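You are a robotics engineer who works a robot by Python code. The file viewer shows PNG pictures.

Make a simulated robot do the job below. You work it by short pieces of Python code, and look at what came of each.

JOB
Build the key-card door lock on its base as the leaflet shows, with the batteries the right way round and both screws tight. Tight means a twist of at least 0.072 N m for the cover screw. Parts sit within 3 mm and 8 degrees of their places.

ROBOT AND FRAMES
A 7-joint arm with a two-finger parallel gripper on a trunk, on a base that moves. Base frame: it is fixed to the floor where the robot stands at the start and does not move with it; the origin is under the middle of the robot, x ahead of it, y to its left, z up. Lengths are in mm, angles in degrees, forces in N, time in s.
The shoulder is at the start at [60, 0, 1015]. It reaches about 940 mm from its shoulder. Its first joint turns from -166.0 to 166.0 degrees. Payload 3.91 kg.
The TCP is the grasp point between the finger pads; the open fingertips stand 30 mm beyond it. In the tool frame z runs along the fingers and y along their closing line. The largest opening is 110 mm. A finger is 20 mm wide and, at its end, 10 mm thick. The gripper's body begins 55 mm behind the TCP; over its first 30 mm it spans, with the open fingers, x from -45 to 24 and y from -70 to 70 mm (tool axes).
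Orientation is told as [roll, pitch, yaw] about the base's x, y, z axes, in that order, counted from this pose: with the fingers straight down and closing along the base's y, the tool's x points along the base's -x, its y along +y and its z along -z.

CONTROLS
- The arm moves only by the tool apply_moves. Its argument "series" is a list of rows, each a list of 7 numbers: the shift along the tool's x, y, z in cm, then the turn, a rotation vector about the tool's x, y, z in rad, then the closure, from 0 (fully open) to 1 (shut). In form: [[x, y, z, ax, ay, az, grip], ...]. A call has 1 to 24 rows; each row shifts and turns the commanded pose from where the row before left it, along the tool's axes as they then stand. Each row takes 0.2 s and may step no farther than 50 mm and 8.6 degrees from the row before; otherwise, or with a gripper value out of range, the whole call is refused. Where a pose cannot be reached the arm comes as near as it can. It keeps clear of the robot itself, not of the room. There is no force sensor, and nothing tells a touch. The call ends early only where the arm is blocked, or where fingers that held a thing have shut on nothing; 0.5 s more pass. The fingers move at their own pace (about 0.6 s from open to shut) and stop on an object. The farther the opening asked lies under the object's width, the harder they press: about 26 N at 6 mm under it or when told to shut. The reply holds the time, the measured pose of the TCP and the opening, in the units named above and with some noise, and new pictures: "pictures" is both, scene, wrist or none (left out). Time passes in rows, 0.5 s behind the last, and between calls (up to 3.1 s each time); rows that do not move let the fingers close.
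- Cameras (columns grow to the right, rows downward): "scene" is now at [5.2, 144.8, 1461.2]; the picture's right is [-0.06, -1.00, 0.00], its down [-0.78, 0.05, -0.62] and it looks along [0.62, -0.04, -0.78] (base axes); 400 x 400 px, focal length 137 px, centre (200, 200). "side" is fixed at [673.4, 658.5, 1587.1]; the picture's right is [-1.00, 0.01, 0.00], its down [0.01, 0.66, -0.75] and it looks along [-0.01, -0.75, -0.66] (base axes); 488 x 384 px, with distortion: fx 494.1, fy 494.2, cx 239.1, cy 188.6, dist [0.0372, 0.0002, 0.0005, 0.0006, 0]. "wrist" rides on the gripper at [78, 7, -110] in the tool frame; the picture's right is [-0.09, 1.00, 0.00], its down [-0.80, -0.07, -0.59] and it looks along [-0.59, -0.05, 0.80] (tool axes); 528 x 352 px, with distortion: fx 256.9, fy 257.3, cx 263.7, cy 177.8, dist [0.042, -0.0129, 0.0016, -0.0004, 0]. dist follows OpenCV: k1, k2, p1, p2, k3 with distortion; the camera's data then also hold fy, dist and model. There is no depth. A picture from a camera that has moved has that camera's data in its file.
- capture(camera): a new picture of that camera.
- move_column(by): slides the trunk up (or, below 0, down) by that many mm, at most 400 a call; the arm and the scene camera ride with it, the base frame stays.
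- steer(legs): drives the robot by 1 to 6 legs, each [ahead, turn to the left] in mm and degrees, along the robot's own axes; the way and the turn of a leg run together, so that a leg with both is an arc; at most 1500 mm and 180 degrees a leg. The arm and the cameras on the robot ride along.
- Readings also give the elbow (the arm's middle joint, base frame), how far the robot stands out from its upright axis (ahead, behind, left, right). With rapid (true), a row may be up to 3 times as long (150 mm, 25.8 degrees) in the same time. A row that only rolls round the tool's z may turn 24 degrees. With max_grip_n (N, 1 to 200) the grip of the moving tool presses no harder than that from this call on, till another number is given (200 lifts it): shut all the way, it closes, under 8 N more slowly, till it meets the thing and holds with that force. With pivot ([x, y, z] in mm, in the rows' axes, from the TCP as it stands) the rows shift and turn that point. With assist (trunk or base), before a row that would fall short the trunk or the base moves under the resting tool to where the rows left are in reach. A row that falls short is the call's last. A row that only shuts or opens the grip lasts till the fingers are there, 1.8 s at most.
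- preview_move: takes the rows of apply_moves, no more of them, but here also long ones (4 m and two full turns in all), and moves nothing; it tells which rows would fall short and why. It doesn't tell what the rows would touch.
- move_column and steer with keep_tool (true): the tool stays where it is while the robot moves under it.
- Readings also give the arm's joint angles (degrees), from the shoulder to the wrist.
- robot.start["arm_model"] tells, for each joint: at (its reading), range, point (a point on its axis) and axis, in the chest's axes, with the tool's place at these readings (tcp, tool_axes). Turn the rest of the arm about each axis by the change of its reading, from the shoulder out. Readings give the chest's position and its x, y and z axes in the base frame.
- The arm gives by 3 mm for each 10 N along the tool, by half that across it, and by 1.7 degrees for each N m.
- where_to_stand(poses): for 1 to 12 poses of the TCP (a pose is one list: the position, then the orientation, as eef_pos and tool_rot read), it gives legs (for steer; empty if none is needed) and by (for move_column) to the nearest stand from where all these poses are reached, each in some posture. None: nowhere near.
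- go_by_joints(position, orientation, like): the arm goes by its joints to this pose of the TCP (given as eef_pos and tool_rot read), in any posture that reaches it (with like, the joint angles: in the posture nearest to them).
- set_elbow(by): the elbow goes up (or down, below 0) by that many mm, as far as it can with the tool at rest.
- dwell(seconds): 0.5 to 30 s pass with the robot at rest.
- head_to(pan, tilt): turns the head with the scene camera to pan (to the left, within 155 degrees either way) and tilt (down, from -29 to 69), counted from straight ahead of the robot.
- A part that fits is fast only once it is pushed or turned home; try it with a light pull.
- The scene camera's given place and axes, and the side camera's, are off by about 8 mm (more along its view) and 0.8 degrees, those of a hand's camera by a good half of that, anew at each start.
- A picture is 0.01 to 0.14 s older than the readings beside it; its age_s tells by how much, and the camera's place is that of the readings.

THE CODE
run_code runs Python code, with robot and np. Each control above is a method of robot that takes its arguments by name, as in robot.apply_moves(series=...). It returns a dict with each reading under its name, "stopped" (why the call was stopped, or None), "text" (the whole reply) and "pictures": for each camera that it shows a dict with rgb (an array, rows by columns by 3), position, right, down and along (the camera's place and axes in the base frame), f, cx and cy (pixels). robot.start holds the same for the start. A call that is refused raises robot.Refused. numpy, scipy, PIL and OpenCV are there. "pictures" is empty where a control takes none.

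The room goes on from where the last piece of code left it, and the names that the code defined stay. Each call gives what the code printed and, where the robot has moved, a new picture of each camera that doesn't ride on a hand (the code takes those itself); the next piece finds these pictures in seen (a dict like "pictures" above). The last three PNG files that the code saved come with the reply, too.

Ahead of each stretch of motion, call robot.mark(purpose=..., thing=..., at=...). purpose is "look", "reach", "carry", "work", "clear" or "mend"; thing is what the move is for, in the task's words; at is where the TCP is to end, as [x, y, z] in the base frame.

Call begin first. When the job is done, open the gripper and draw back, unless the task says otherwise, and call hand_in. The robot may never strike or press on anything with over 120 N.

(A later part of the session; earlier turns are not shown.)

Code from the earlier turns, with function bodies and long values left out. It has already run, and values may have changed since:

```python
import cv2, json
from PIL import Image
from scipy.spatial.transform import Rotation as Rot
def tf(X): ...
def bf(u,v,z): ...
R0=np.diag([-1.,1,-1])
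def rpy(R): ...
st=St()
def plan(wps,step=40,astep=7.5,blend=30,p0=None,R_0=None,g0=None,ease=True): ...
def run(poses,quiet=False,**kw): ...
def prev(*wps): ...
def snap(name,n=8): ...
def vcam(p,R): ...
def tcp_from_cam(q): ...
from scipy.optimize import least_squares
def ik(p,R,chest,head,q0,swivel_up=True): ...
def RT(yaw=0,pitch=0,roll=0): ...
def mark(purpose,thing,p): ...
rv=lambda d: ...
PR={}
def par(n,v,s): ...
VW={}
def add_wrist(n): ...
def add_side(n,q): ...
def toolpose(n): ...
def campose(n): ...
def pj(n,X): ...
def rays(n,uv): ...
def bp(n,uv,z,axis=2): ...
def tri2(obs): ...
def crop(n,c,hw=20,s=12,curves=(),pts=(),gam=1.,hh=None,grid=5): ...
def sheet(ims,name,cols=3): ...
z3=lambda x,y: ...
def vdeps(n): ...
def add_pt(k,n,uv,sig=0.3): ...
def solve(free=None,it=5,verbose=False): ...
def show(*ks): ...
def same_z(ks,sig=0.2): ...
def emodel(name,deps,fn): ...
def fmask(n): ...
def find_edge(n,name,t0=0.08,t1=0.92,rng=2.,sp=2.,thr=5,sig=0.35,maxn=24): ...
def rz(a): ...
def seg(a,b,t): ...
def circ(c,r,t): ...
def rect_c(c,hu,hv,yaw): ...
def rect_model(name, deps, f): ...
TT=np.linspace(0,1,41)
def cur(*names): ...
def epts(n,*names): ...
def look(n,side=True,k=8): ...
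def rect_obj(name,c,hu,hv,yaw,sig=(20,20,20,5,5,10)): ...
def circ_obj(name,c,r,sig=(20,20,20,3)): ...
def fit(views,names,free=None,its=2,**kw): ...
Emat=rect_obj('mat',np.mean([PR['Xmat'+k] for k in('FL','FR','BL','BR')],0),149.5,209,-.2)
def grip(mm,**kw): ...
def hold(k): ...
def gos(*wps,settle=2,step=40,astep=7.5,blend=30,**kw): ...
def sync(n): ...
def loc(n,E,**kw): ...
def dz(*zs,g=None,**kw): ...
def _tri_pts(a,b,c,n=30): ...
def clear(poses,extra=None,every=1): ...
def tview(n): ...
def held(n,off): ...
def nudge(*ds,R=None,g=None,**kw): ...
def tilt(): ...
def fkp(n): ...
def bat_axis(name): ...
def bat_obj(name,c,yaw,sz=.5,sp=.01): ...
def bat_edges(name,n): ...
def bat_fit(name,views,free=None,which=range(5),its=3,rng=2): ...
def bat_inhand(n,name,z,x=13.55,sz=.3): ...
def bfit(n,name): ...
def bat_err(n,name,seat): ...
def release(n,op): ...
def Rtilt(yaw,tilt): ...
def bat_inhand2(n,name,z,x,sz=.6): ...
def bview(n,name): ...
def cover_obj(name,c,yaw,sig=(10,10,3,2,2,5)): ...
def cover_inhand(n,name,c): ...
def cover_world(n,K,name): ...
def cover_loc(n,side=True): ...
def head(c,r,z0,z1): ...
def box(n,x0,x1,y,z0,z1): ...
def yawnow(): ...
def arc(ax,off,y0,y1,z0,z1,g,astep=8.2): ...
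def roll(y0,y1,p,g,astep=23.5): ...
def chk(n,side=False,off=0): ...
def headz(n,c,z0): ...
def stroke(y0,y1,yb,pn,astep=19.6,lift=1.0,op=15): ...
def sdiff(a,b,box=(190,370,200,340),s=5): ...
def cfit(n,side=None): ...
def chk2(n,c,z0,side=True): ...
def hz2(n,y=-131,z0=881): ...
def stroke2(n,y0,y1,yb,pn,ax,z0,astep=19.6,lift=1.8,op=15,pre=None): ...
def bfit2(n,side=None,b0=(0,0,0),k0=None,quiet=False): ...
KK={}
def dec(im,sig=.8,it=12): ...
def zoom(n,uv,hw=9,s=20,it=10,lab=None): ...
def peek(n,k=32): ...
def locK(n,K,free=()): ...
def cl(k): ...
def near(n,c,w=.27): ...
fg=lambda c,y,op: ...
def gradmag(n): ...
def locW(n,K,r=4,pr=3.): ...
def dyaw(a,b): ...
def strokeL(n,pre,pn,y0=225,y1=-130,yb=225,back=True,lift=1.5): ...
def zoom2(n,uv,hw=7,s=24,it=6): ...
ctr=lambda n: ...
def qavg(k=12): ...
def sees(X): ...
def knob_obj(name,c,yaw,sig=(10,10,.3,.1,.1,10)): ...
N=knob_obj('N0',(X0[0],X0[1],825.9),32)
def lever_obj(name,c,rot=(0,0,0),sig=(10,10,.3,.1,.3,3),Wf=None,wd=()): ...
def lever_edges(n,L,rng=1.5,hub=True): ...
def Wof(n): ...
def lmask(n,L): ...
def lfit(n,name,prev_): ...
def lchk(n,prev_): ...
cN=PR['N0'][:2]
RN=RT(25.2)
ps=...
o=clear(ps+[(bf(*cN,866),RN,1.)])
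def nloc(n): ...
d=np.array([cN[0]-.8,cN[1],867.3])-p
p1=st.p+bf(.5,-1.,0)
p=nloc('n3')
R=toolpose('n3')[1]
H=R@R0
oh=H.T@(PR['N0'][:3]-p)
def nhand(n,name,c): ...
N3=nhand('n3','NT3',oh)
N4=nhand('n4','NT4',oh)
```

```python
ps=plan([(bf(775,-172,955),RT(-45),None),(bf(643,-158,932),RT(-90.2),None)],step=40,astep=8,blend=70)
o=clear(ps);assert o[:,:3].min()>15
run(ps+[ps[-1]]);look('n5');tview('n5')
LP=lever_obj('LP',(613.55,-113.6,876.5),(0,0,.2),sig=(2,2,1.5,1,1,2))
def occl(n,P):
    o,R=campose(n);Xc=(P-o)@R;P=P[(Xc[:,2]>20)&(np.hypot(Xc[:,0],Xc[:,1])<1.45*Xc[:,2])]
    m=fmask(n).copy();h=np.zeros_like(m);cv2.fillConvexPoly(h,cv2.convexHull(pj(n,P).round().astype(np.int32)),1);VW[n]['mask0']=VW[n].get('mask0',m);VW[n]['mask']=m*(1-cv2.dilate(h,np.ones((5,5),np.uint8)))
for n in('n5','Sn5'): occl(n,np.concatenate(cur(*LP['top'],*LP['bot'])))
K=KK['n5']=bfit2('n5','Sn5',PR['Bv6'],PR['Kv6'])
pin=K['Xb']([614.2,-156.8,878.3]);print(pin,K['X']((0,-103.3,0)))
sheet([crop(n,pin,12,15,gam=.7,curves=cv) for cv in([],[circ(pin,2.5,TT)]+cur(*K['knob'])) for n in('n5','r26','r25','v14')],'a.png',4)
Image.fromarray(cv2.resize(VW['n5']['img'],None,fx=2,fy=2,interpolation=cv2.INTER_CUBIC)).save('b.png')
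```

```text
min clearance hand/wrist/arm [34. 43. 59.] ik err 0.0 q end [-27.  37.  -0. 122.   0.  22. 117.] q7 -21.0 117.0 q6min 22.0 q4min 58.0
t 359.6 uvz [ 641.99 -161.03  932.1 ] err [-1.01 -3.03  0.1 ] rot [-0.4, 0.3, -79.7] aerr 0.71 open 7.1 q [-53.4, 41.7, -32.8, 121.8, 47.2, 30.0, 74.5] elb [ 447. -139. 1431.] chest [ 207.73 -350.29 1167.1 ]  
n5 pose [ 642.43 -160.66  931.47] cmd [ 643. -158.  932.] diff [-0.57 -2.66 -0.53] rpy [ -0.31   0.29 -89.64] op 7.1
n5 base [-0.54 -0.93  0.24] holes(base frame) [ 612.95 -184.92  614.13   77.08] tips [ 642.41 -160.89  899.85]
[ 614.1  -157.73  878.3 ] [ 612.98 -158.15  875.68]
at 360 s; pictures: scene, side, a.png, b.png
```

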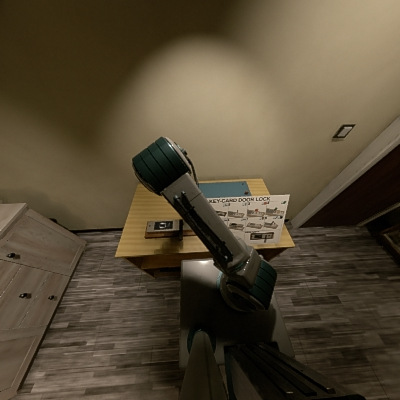

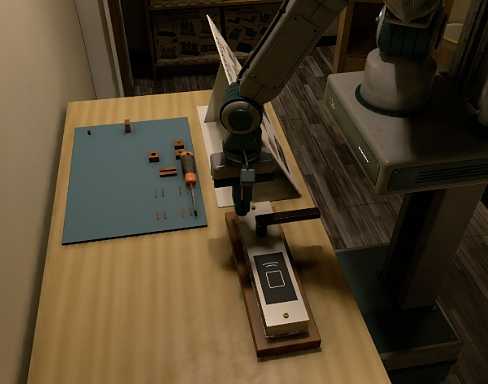

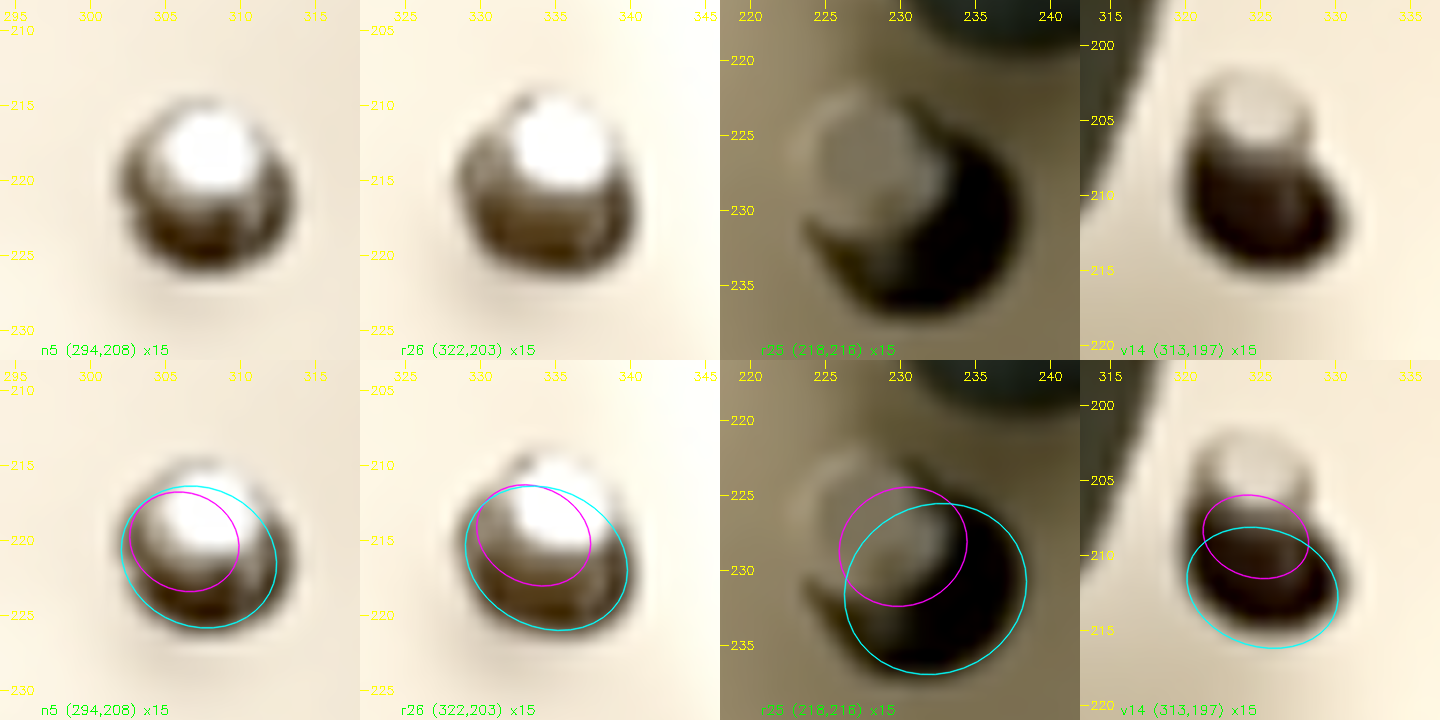

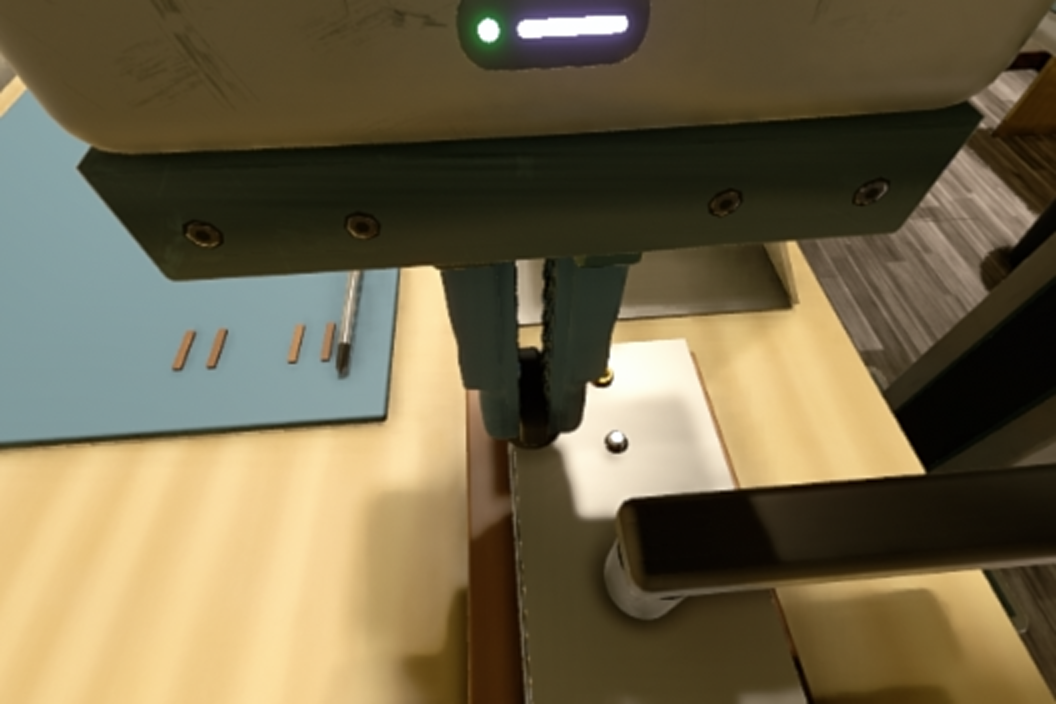

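```python
hc=K['X']((0,-103.3,0))
ob={'n5':((308.1,218.0),(307.7,221.1)),'r26':((335.4,212.8),(334.6,216.7)),'r25':((227.3,226.5),(232.0,231.5)),'v14':((324.6,204.0),(325.5,210.5))}
s=least_squares(lambda d:np.concatenate([pj(n,hc+d)[0]-pj(n,hc)[0]-(np.array(a)-b) for n,(a,b) in ob.items()]),[0,0,4.]);print(s.x,s.fun)
pin=bp('n5',(308.1,218.0),hc[2]+s.x[2]);print(pin,hc+s.x);pin=(pin*.6+(hc+s.x)*.4)
kb=held('n5',PR['NT4'][:3]);d=np.array([pin[0],pin[1],pin[2]+4])-kb;print(kb,d)
Rk=RT(-90.4,-.2,.2)
gos((st.p+bf(d[0]*.88,d[1]*.88,d[2]*.3),Rk,None),(st.p+bf(*d),Rk,None,5),settle=1,step=15,blend=4)
def nchk(n):
    look(n);tview(n);tilt();occl(n,np.concatenate(cur(*LP['top'],*LP['bot'],LP['hub'])));locW(n,K,r=2,pr=1)
    VW['T'+n].pop('mask',None);Nh=nhand(n,'NT'+n,PR['NT4'][:3]);kb=held(n,PR['NT'+n][:3]);print('knob bottom',kb,'rel pin',kb-pin,rpy(toolpose(n)[1]),'cmd',tf(st.p));return kb
kb=nchk('n6')
sheet([crop('n6',pin,40,9,gam=.7,curves=[circ((*pin[:2],kb[2]),11.17,TT)]),crop('Sn6',pin,20,18,gam=.55)],'a.png',2)
```

```text
[1.   1.35 7.26] [-0.    0.33  0.09  0.43  0.46 -0.07  0.16 -0.58]
[ 613.61 -156.97  882.94] [ 613.97 -156.8   882.94]
[ 642.5 -162.1  891.4] [-28.74   5.2   -4.45]
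t 360.7 uvz [ 613.74 -153.1   928.  ] err [-0.52 -0.3   0.45] rot [0.2, 0.3, -79.5] aerr 1.03 open 7.1 q [-55.5, 40.1, -30.9, 126.1, 49.3, 26.1, 74.5] elb [ 436. -141. 1438.] chest [ 207.61 -350.37 1167.1 ]  
n6 pose [ 613.46 -153.12  927.61] cmd [ 614.26 -152.8   927.55] diff [-0.8  -0.32  0.07] rpy [  0.16   0.28 -89.54] op 7.1
  tilt [0. 1.]
  n6 tips (lock frame) [ 614.47 -153.36  896.21] reading-vision [-0.99  0.38 -0.1 ] dyaw -0.04
NTn6 [  1.1    0.12 -39.92  -0.     0.01   0.03] +- [0.12 0.17 0.2  0.2  0.3  1.  ]
knob bottom [ 614.6  -154.42  887.78] rel pin [0.85 2.48 4.84] [  0.04   0.26 -89.58] cmd [ 614.26 -152.8   927.55]
at 361 s; pictures: scene, side, a.png
```

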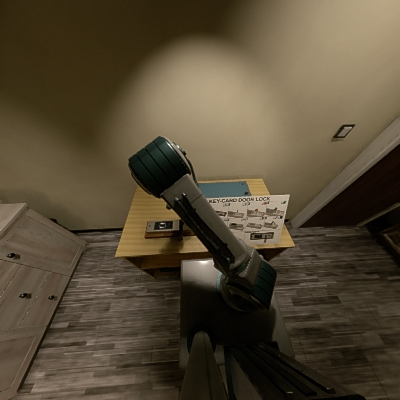

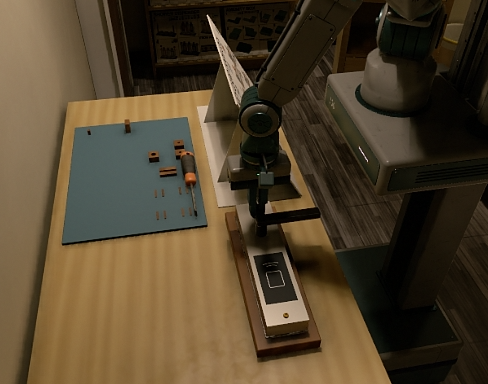

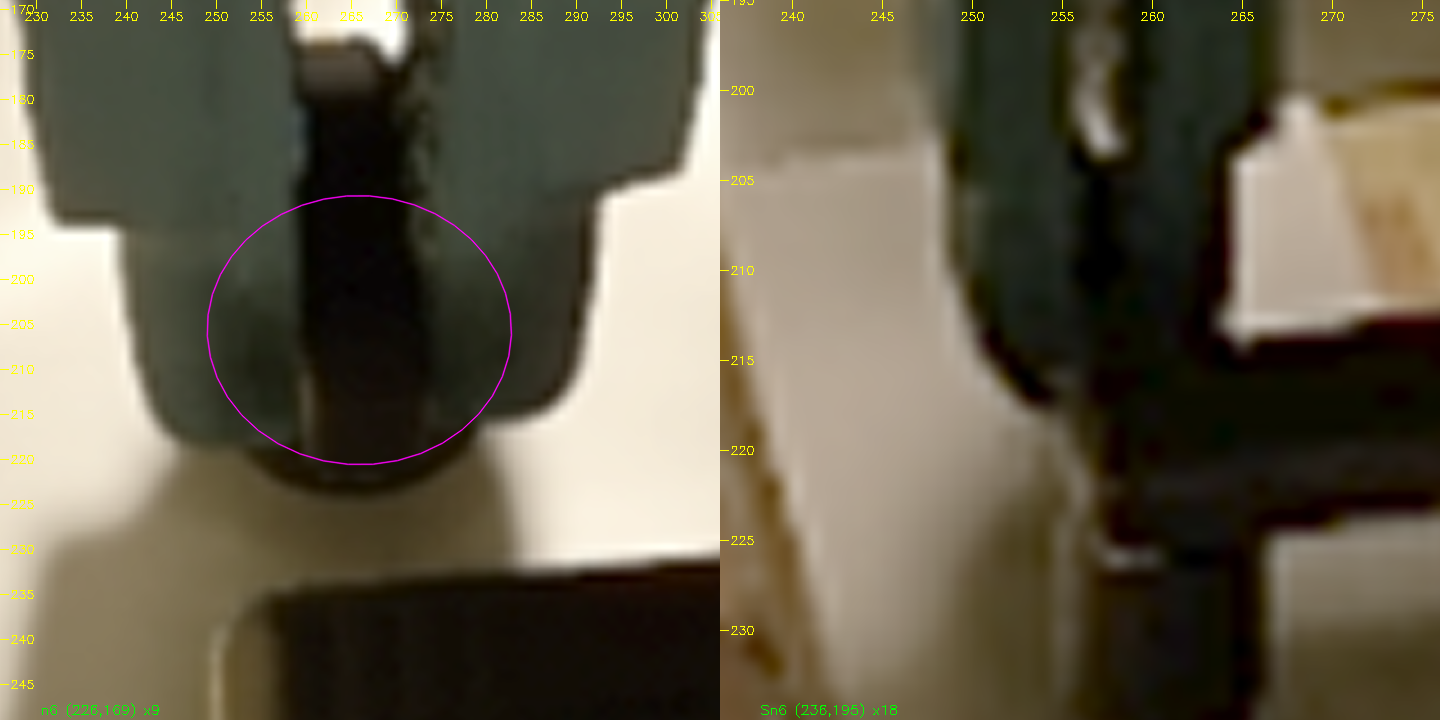

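```python
ns=('r22e','r8','r10','r13','r5','r7','r23','r24','v10','v12','k9','v8')
sheet([crop(n,(pin[0],pin[1],879),12,15,gam=.6) for n in ns],'a.png',4)
```

```text
at 361 s; pictures: a.png
```

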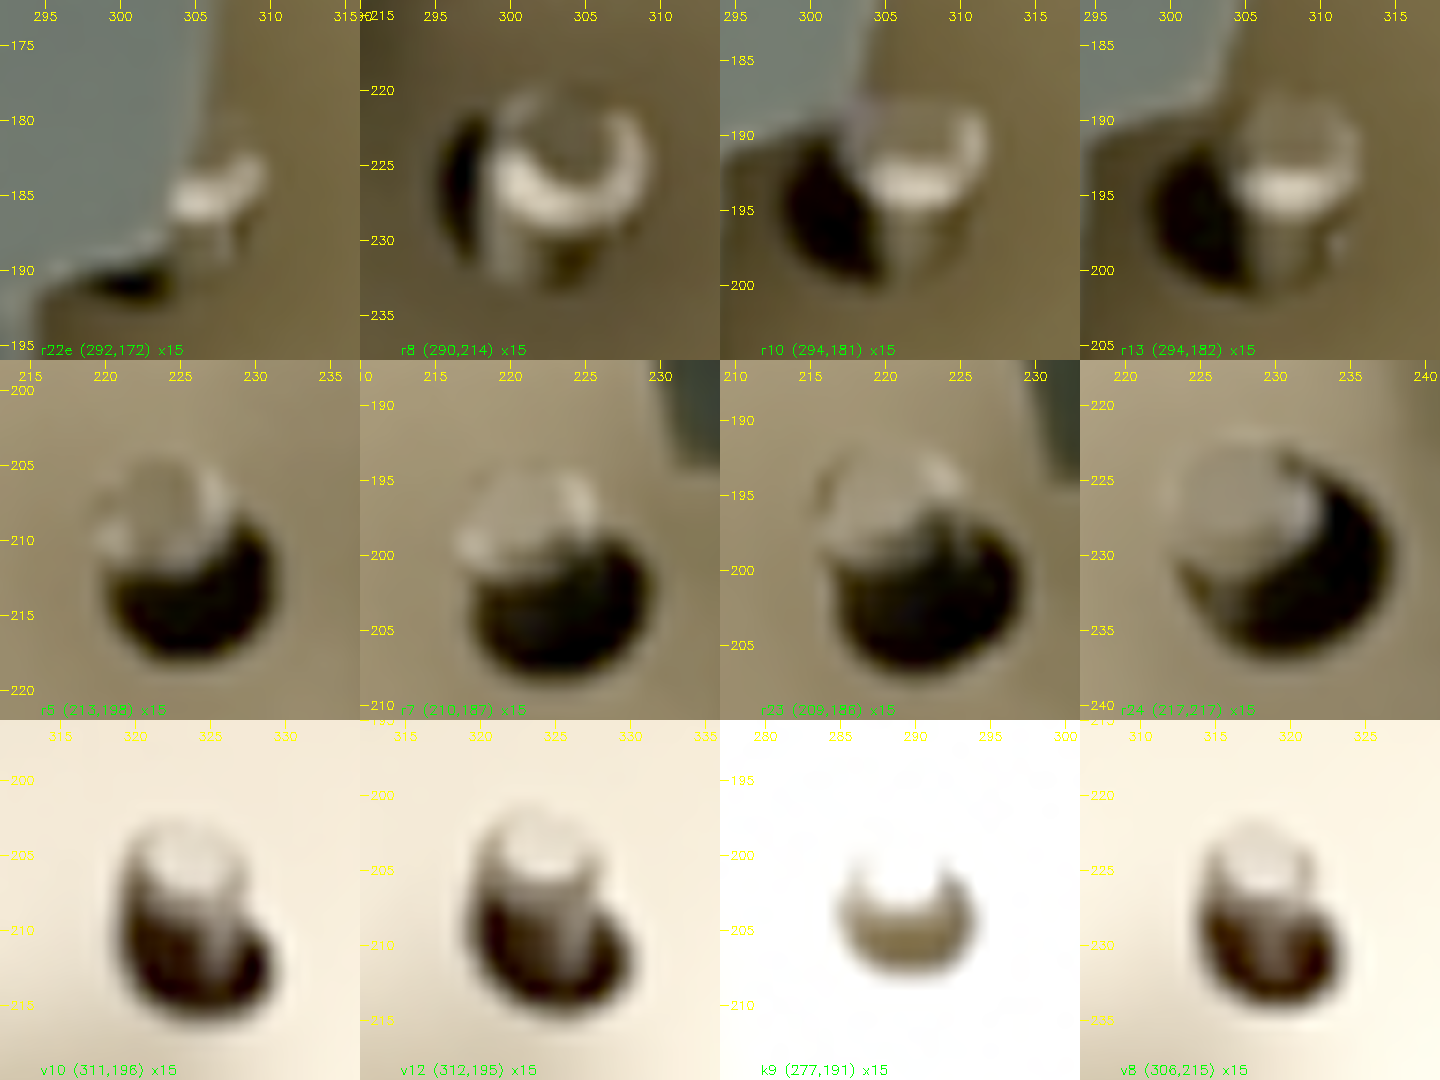

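```python
ob.update({'r8':((303.8,222.6),(301.7,226.8)),'r10':((307.5,189.6),(304.0,195.0)),'r13':((308.2,190.6),(304.4,196.5)),'r5':((222.9,207.2),(225.4,212.7)),'r7':((220.6,196.8),(223.6,203.6)),'r23':((219.3,194.9),(223.1,201.5)),'r24':((227.2,225.9),(230.7,230.7))})
s=least_squares(lambda d:np.concatenate([pj(n,hc+d)[0]-pj(n,hc)[0]-(np.array(a)-b) for n,(a,b) in ob.items()]),[0,0,4.]);print(s.x,s.fun)
a=bp('n5',(308.1,218.0),hc[2]+s.x[2]);print(a,hc+s.x);pin=a*.6+(hc+s.x)*.4
d=pin-kb;print(d)
nudge((d[0],d[1],-1.6),(0,0,-1.),(0,0,0))
kb=nchk('n7')
sheet([crop('n7',pin,40,9,gam=.7,curves=[circ((*pin[:2],kb[2]),11.17,TT)])],'a.png',2)
```

```text
[0.69 1.18 7.25] [ 0.4   0.08  0.57  0.29  1.01  0.16  0.5  -0.23  0.51  0.93  0.05 -0.08 -0.19  0.33 -0.35 -0.62 -0.09  0.04  0.54 -0.36 -0.23 -0.11]
[ 613.61 -156.98  882.93] [ 613.66 -156.97  882.93]
[-0.97 -2.55 -4.85]
t 361.4 uvz [ 612.55 -156.95  927.3 ] err [-0.74 -1.6   2.35] rot [0.2, 0.3, -79.5] aerr 1.03 open 7.1 q [-54.7, 40.1, -30.2, 126.6, 49.9, 25.3, 73.6] elb [ 437. -139. 1436.] chest [ 207.63 -350.28 1167.1 ]  
n7 pose [ 612.58 -156.82  925.51] cmd [ 613.29 -155.36  924.95] diff [-0.71 -1.47  0.56] rpy [  0.2    0.24 -89.47] op 7.1
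  tilt [-0.  3.]
  n7 tips (lock frame) [ 612.97 -156.52  893.52] reading-vision [-0.37 -0.17  0.49] dyaw -0.08
NTn7 [  1.1    0.14 -39.92  -0.     0.01   0.03] +- [0.12 0.17 0.2  0.2  0.3  1.  ]
knob bottom [ 613.13 -157.59  885.09] rel pin [-0.5  -0.62  2.17] [  0.05   0.23 -89.55] cmd [ 613.29 -155.36  924.95]
at 361 s; pictures: scene, side, a.png
```

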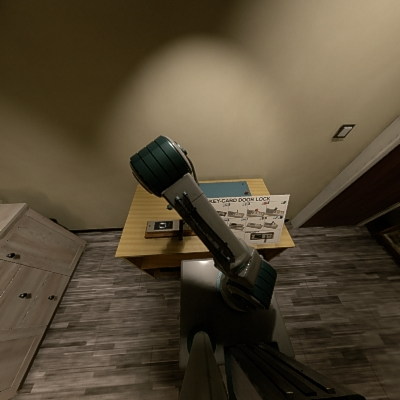

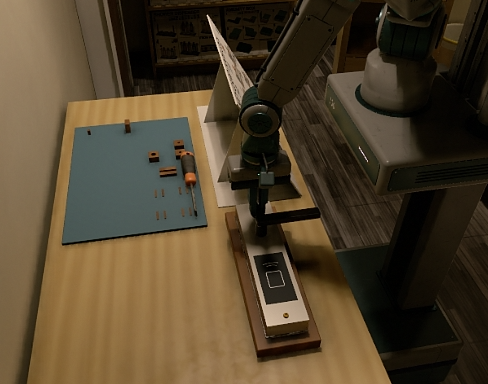

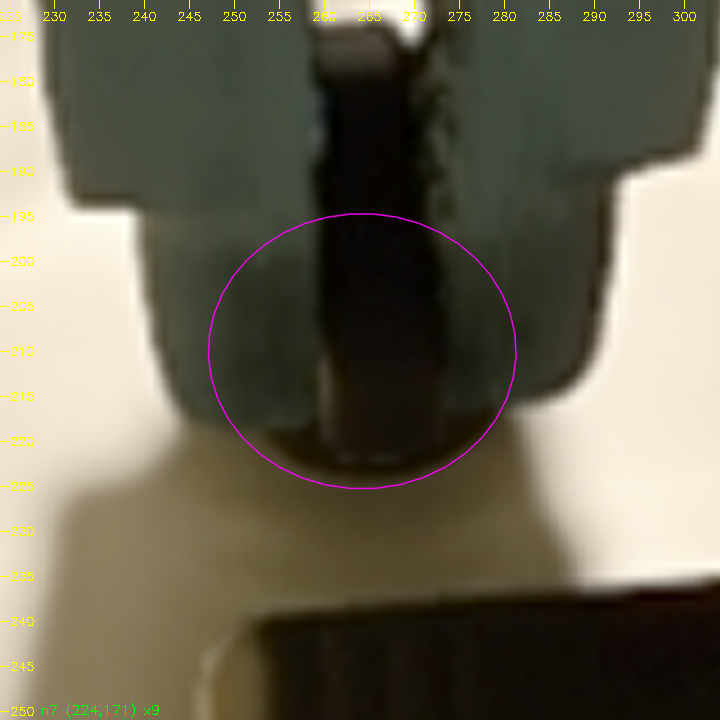

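```python
nudge((.45,.55,-1.5),(0,0,-2),(0,0,-2),(0,0,-1.5),(0,0,0))
kb=nchk('n8')
sheet([crop('n8',pin,40,9,gam=.7,curves=[circ((*pin[:2],kb[2]),11.17,TT)])],'a.png',2)
```

```text
t 362.5 uvz [ 614.44 -157.18  919.  ] err [ 0.7  -2.38  1.05] rot [0.0, 0.2, -79.6] aerr 0.92 open 7.1 q [-53.7, 41.1, -29.2, 126.1, 50.6, 24.9, 72.8] elb [ 444. -142. 1430.] chest [ 207.4  -350.44 1167.1 ]  
n8 pose [ 614.66 -156.83  918.56] cmd [ 613.74 -154.81  917.95] diff [ 0.92 -2.02  0.62] rpy [  0.1    0.23 -89.59] op 7.1
  tilt [-2.  1.]
  n8 tips (lock frame) [ 614.4  -156.5   886.61] reading-vision [ 0.22 -0.21  0.46] dyaw 0.03
NTn8 [  1.05   0.05 -39.93  -0.     0.01   0.03] +- [0.12 0.16 0.2  0.2  0.3  1.  ]
knob bottom [ 614.44 -157.52  878.18] rel pin [ 0.81 -0.55 -4.75] [ -0.07   0.22 -89.56] cmd [ 613.74 -154.81  917.95]
at 363 s; pictures: scene, side, a.png
```

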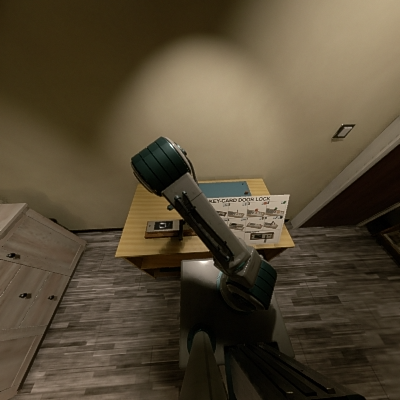

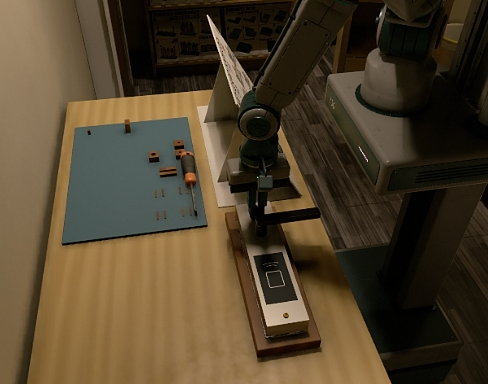

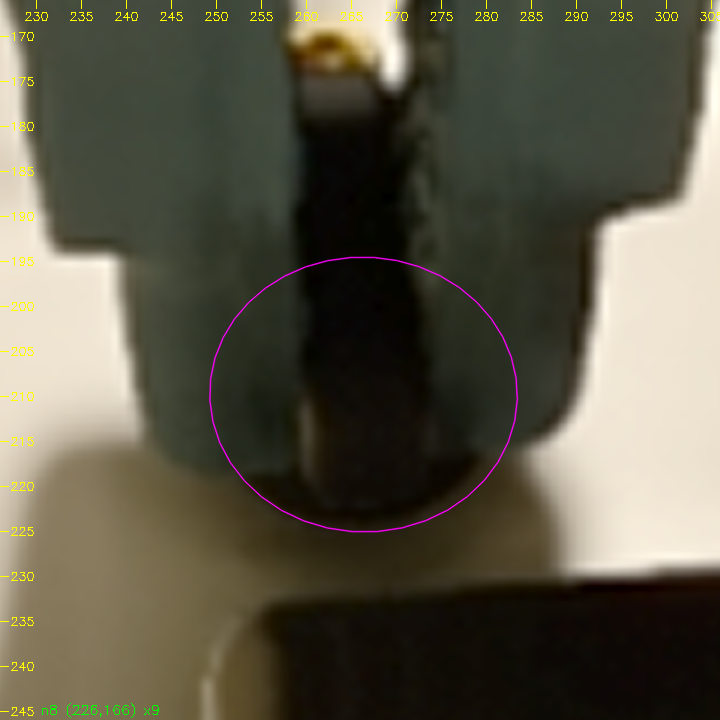

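```python
mark('work','knob',st.p+[0,0,-2.5])
nudge((-.3,0,-2.5),(0,0,-2.5),(0,0,-3),(0,0,-3),(0,0,0))
kb=nchk('n9');z=toolpose('n9')[0][2]
if kb[2]<877.2:
    dz(z-4,z,z+2.3,z+2.3);kb2=nchk('n10')
sheet([crop(n,pin,40,9,gam=.7,curves=[circ((*pin[:2],875.7),11.17,TT)]) for n in('n9','n10') if n in VW],'a.png',2)
```

```text
t 363.8 uvz [ 613.22 -157.17  917.  ] err [-0.22 -2.37 10.05] rot [0.3, 0.3, -79.7] aerr 0.87 open 7.2 q [-53.6, 41.5, -29.0, 126.0, 50.9, 24.5, 72.9] elb [ 443. -138. 1428.] chest [ 205.18 -349.74 1165.7 ]  
n9 pose [ 613.37 -157.01  916.64] cmd [ 613.44 -154.81  906.95] diff [-0.07 -2.2   9.69] rpy [  0.29   0.22 -89.67] op 7.2
  tilt [-15.  -4.]
  n9 tips (lock frame) [ 613.9  -156.63  885.09] reading-vision [-0.45 -0.25  0.05] dyaw -0.01
NTn9 [  1.19   0.05 -39.93  -0.     0.     0.02] +- [0.12 0.18 0.2  0.2  0.3  1.  ]
knob bottom [ 613.98 -157.79  876.65] rel pin [ 0.34 -0.81 -6.28] [  0.13   0.22 -89.69] cmd [ 613.44 -154.81  906.95]
t 364.7 uvz [ 613.2  -154.43  919.4 ] err [-0.24  0.38  0.51] rot [0.3, -0.1, -79.7] aerr 0.71 open 7.1 q [-54.7, 41.1, -29.9, 126.1, 50.0, 25.0, 74.0] elb [ 443. -136. 1433.] chest [ 207.48 -349.95 1166.1 ]  
n10 pose [ 613.62 -155.11  919.23] cmd [ 613.44 -154.81  918.89] diff [ 0.18 -0.31  0.34] rpy [  0.27  -0.16 -89.67] op 7.1
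  tilt [-3.  1.]
  n10 tips (lock frame) [ 613.95 -155.91  888.3 ] reading-vision [-0.27  0.7  -0.57] dyaw -0.06
NTn10 [  1.26   0.03 -39.93  -0.     0.01   0.02] +- [0.12 0.18 0.2  0.2  0.3  1.  ]
knob bottom [ 614.   -157.2   879.88] rel pin [ 0.37 -0.22 -3.05] [  0.1   -0.17 -89.74] cmd [ 613.44 -154.81  918.89]
at 365 s; pictures: scene, side, a.png
```

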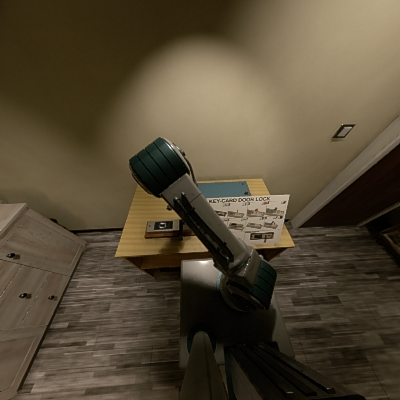

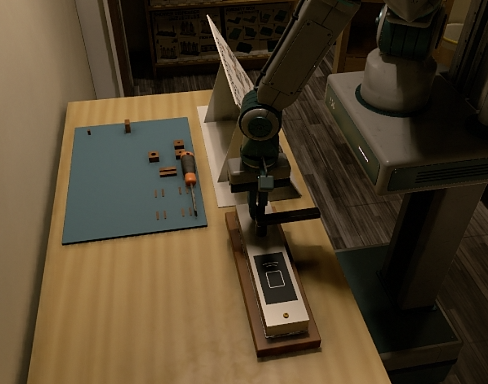

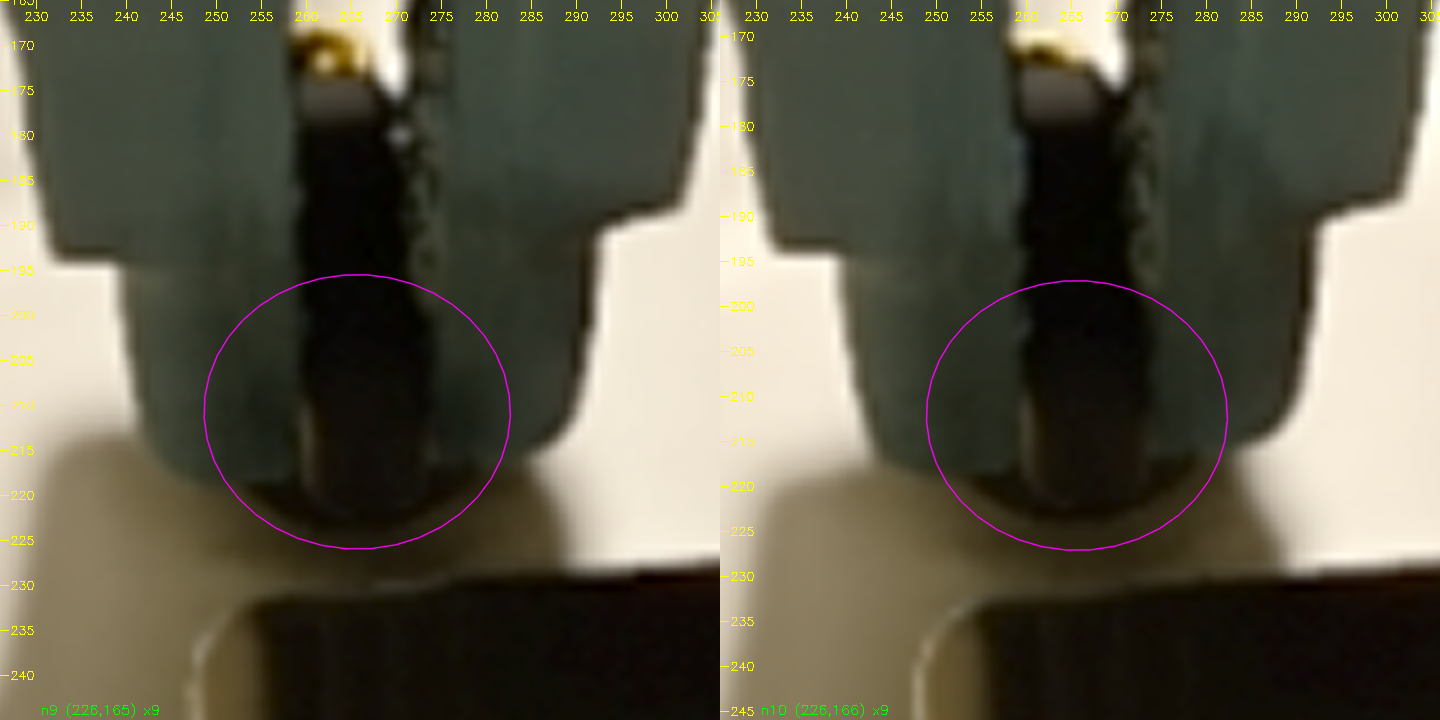

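```python
mark('mend','knob',st.p+[0,0,7])
nudge((0,-.3,3.5),(0,-.3,3.5),(0,0,0))
kb=nchk('n11')
sheet([crop(n,pin,40,9,gam=.7,curves=[circ((*pin[:2],kb[2]),11.17,TT)]) for n in('n11',)],'a.png',2)
```

```text
t 365.3 uvz [ 612.86 -154.06  924.9 ] err [-0.58  1.34 -0.99] rot [0.2, 0.1, -79.6] aerr 0.85 open 7.1 q [-55.3, 40.3, -30.7, 126.3, 49.2, 25.7, 74.6] elb [ 434. -140. 1434.] chest [ 207.72 -349.78 1166.2 ]  
n11 pose [ 613.17 -155.03  925.47] cmd [ 613.44 -155.41  925.89] diff [-0.26  0.38 -0.42] rpy [  0.21   0.03 -89.59] op 7.1
  tilt [0. 2.]
  n11 tips (lock frame) [ 614.08 -155.56  894.44] reading-vision [-0.87  0.54 -0.47] dyaw -0.01
NTn11 [  1.29   0.09 -39.93  -0.     0.01   0.03] +- [0.12 0.17 0.2  0.2  0.3  1.  ]
knob bottom [ 614.19 -156.85  886.02] rel pin [0.56 0.12 3.09] [  0.07   0.02 -89.61] cmd [ 613.44 -155.41  925.89]
at 365 s; pictures: scene, side, a.png
```

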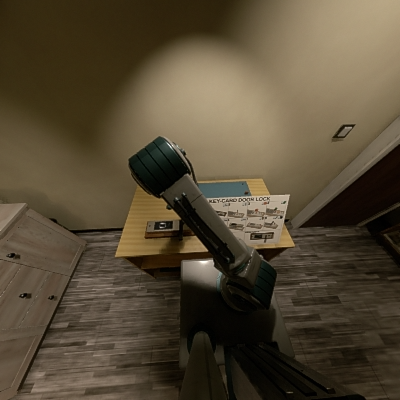

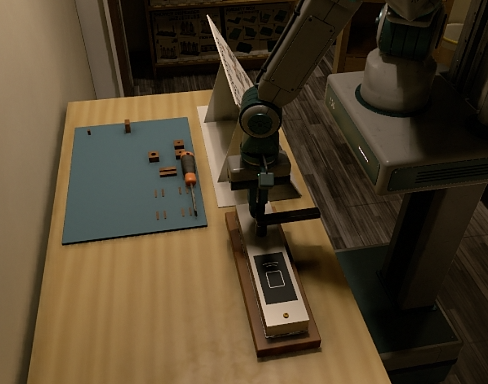

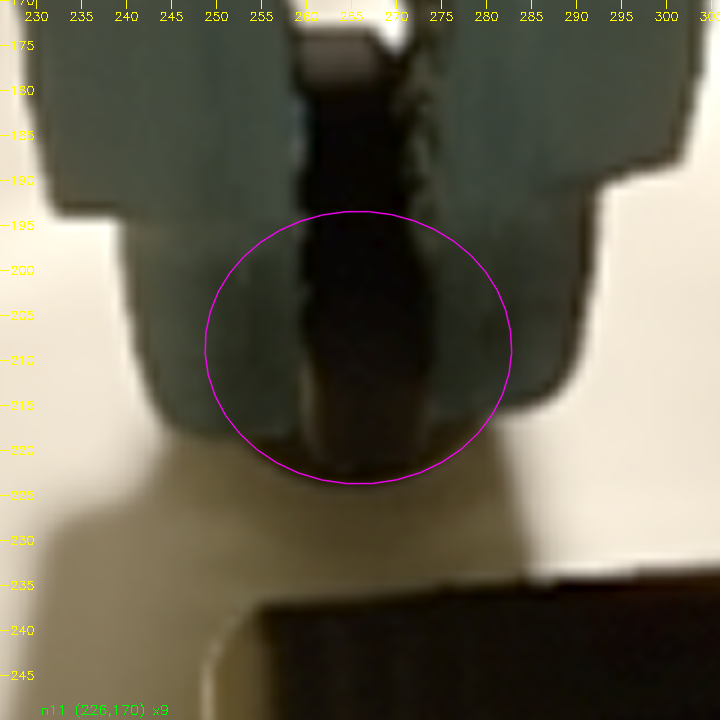

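```python
mark('work','knob',st.p+[0,0,-9.3])
nudge((-.2,.2,-2),(0,.3,-2.5),(0,0,-2.5),(0,0,-2.5),(0,0,-1.5),(0,0,0))
kb=nchk('n12')
if kb[2]<879:
    nudge((0,0,-3.5),(0,0,-3.5),(0,0,-3.5),(0,0,0),(0,0,0));kb=nchk('n13')
sheet([crop(n,pin,40,9,gam=.7,curves=[circ((*pin[:2],kb[2]),11.17,TT)]) for n in('n12','n13') if n in VW],'a.png',2)
```

```text
t 366.6 uvz [ 612.85 -156.4   916.7 ] err [-0.39 -1.49  1.81] rot [0.2, 0.2, -79.6] aerr 0.89 open 7.1 q [-53.8, 41.3, -29.0, 126.2, 50.6, 24.4, 73.2] elb [ 445. -139. 1432.] chest [ 207.68 -349.98 1166.3 ]  
n12 pose [ 612.5  -156.78  916.64] cmd [ 613.24 -154.91  914.89] diff [-0.73 -1.88  1.76] rpy [  0.16   0.06 -89.6 ] op 7.1
  tilt [-0. -1.]
  n12 tips (lock frame) [ 613.9  -156.78  885.04] reading-vision [-1.4   0.01  0.11] dyaw -0.02
NTn12 [  1.19   0.08 -39.93  -0.     0.     0.02] +- [0.12 0.18 0.2  0.2  0.3  1.  ]
knob bottom [ 613.99 -157.97  876.61] rel pin [ 0.36 -0.99 -6.32] [  0.     0.03 -89.62] cmd [ 613.24 -154.91  914.89]
t 367.7 uvz [ 612.85 -156.4   916.7 ] err [-0.39 -1.49 12.31] rot [0.3, 0.1, -79.6] aerr 0.86 open 7.1 q [-53.8, 41.6, -29.0, 125.9, 50.5, 24.5, 73.3] elb [ 443. -135. 1431.] chest [ 204.28 -352.02 1166.9 ]  
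n13 pose [ 612.5  -156.17  916.59] cmd [ 613.24 -154.91  904.39] diff [-0.74 -1.26 12.2 ] rpy [  0.26   0.01 -89.64] op 7.1
  tilt [-17.  -8.]
  n13 tips (lock frame) [ 613.9  -156.69  885.03] reading-vision [-1.33  0.52  0.06] dyaw 0.04
NTn13 [  1.21   0.02 -39.93  -0.     0.01   0.02] +- [0.12 0.18 0.2  0.2  0.3  1.  ]
knob bottom [ 613.95 -157.9   876.6 ] rel pin [ 0.32 -0.92 -6.33] [  0.14  -0.   -89.6 ] cmd [ 613.24 -154.91  904.39]
at 368 s; pictures: scene, side, a.png
```

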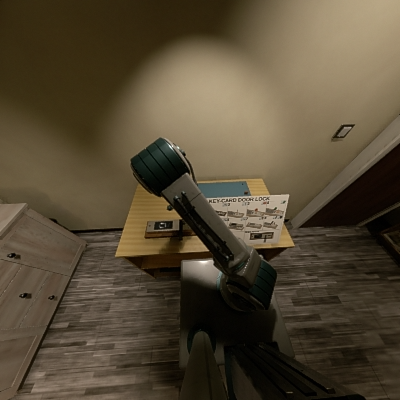

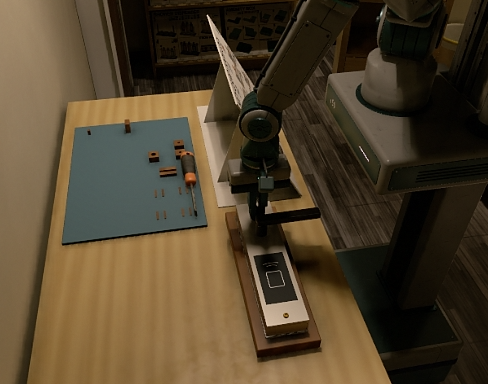

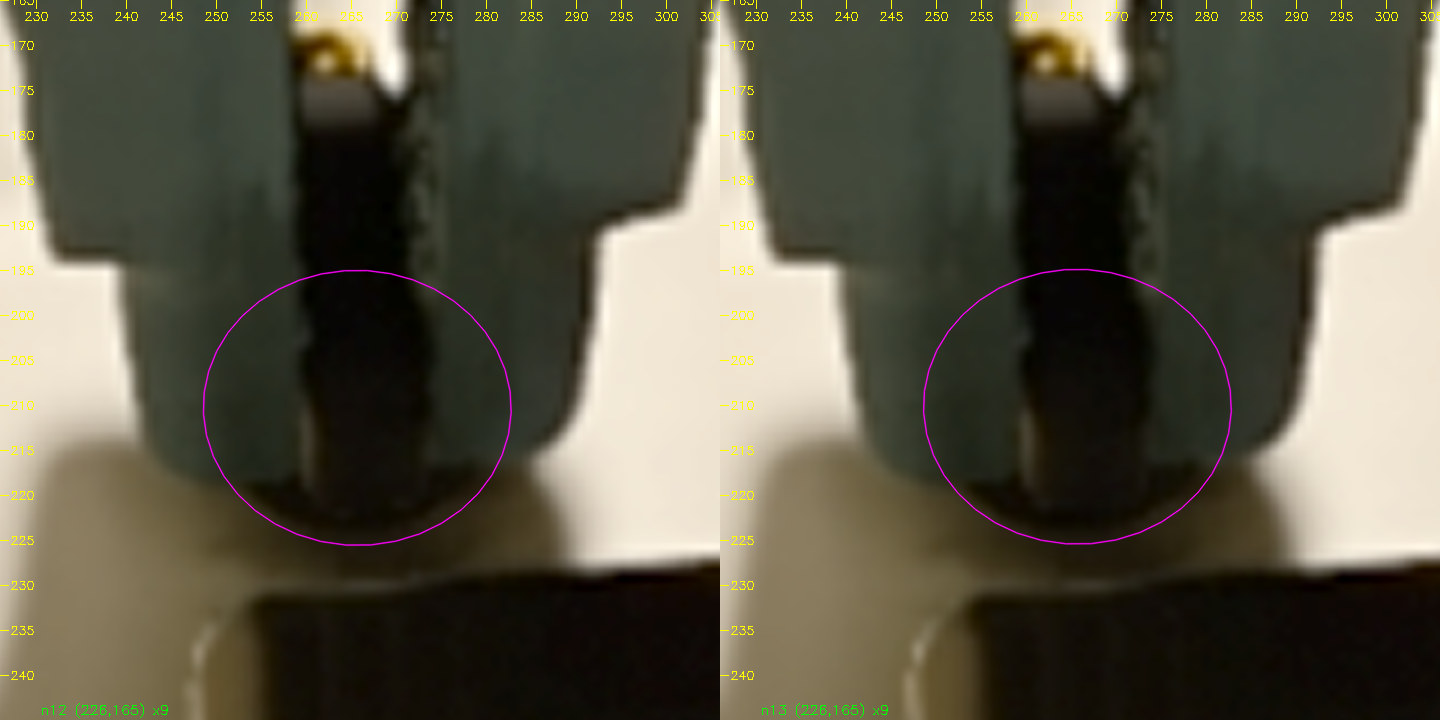

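```python
z=toolpose('n13')[0][2];c=tf(st.p)
run([(bf(c[0],c[1]-.3*min(i+1,3),zz),st.R,1.) for i,zz in enumerate((z-7,z-3,z-1,z,z+.7,z+1.2,z+1.2))])
kb=nchk('n14')
sheet([crop(n,pin,40,9,gam=.7) for n in('n13','n14') if n in VW],'a.png',2)
```

```text
t 369.2 uvz [ 612.97 -156.32  916.7 ] err [-0.27 -0.51 -1.03] rot [0.0, 0.0, -79.5] aerr 0.94 open 7.1 q [-53.7, 41.2, -29.0, 126.2, 50.4, 24.6, 73.2] elb [ 446. -137. 1430.] chest [ 207.47 -350.04 1165.1 ]  
n14 pose [ 613.16 -155.85  916.74] cmd [ 613.24 -155.81  917.73] diff [-0.08 -0.04 -0.98] rpy [ -0.01  -0.03 -89.58] op 7.1
  tilt [-0.  4.]
  n14 tips (lock frame) [ 613.91 -156.56  885.08] reading-vision [-0.81  0.69  0.17] dyaw 0.02
NTn14 [  1.25   0.14 -39.93  -0.     0.01   0.02] +- [0.12 0.18 0.2  0.2  0.3  1.  ]
knob bottom [ 614.04 -157.82  876.65] rel pin [ 0.41 -0.85 -6.28] [ -0.12  -0.04 -89.56] cmd [ 613.24 -155.81  917.73]
at 369 s; pictures: scene, side, a.png
```

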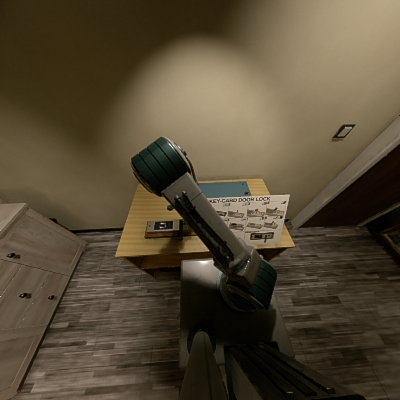

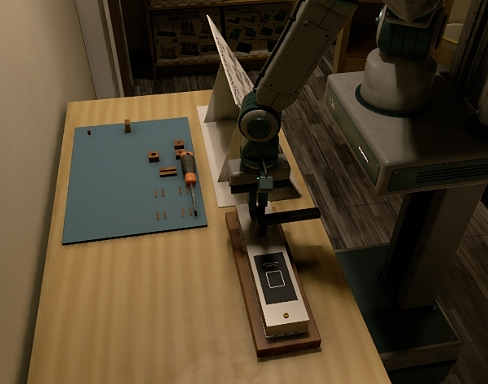

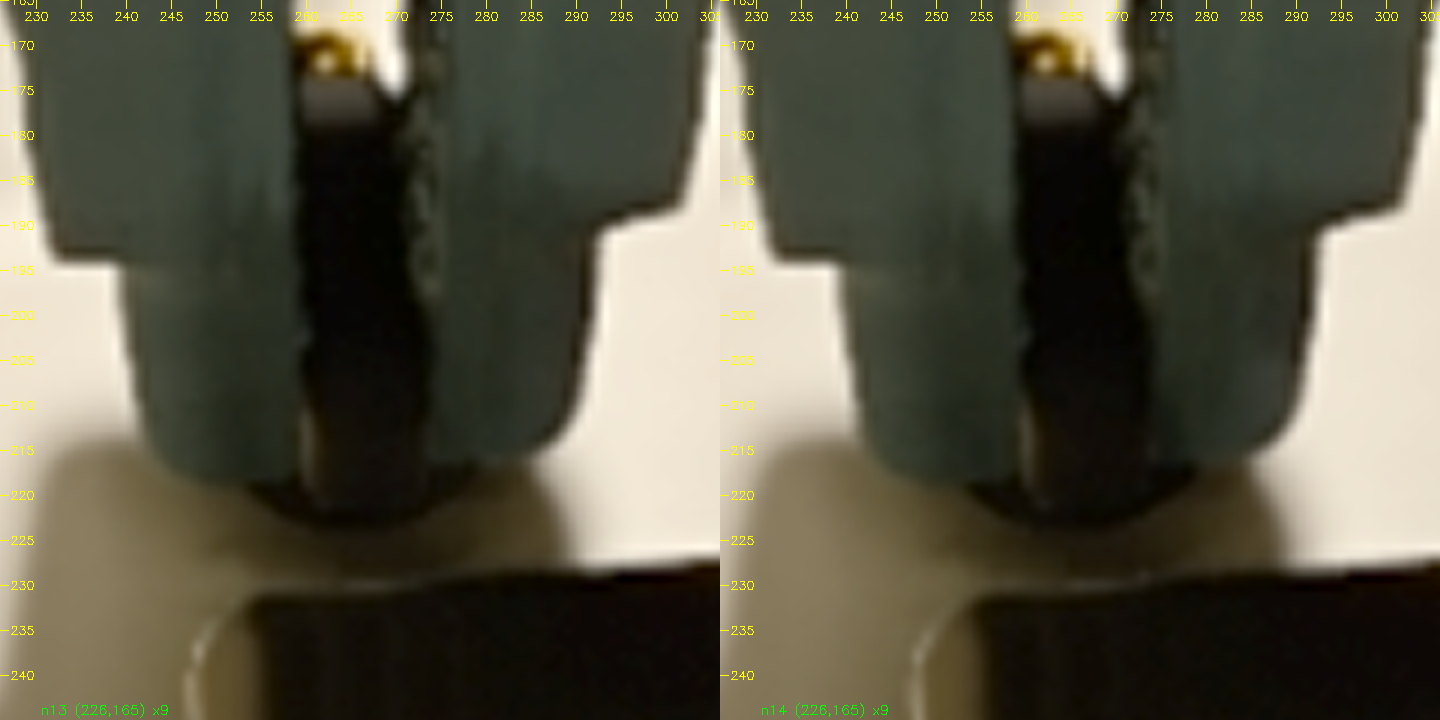

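```python
pe=bf(660,-80,1030);mark('clear','knob',pe)
release('n14',26);look('n15');tview('n15');occl('n15',np.concatenate(cur(*LP['top'],*LP['bot'],LP['hub'])));locW('n15',K,r=2,pr=1)
c=tf(st.p);ps=plan([(bf(c[0],c[1],965),None,40,18),(pe,RT(-90),90)],step=30,blend=20);o=clear(ps);assert o[:,:3].min()>10
run(ps);look('f1',k=16)
Image.fromarray(cv2.resize(VW['f1']['img'],None,fx=2.5,fy=2.5,interpolation=cv2.INTER_CUBIC)).save('a.png')
Image.fromarray(cv2.resize((255*(VW['Sf1']['img']/255.)**.7).astype(np.uint8),None,fx=2.5,fy=2.5,interpolation=cv2.INTER_CUBIC)).save('b.png')
```

```text
t 370.0 uvz [ 614.18 -158.66  916.1 ] err [ 0.5  -2.42 -0.28] rot [0.0, 0.0, -79.5] aerr 0.94 open 25.9 q [-53.4, 41.3, -29.0, 126.2, 50.4, 24.6, 73.0] elb [ 443. -139. 1428.] chest [ 207.35 -350.13 1165.2 ]  
n15 pose [ 614.38 -158.45  915.46] cmd [ 613.68 -156.25  916.38] diff [ 0.7  -2.21 -0.92] rpy [  0.01  -0.01 -89.6 ] op 25.9
  n15 tips (lock frame) [ 614.96 -157.93  885.03] reading-vision [-0.62 -0.53 -1.08] dyaw -0.01
min clearance hand/wrist/arm [38. 45. 60.] ik err 0.0 q end [-34.  30.  -0. 110.   0.  40. 124.] q7 120.0 124.0 q6min 18.0 q4min 110.0
t 371.9 uvz [ 659.49  -80.24 1030.  ] err [-0.51 -0.24  0.  ] rot [0.2, 0.1, -79.4] aerr 0.64 open 90.0 q [-68.3, 37.3, -44.5, 110.3, 35.5, 46.9, 93.9] elb [ 385. -125. 1449.] chest [ 207.55 -350.16 1164.9 ]  
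f1 pose [ 659.23  -80.19 1029.59] cmd [ 660.  -80. 1030.] diff [-0.77 -0.19 -0.41] rpy [  0.17   0.05 -89.35] op 90.0
at 372 s; pictures: scene, side, a.png, b.png
```

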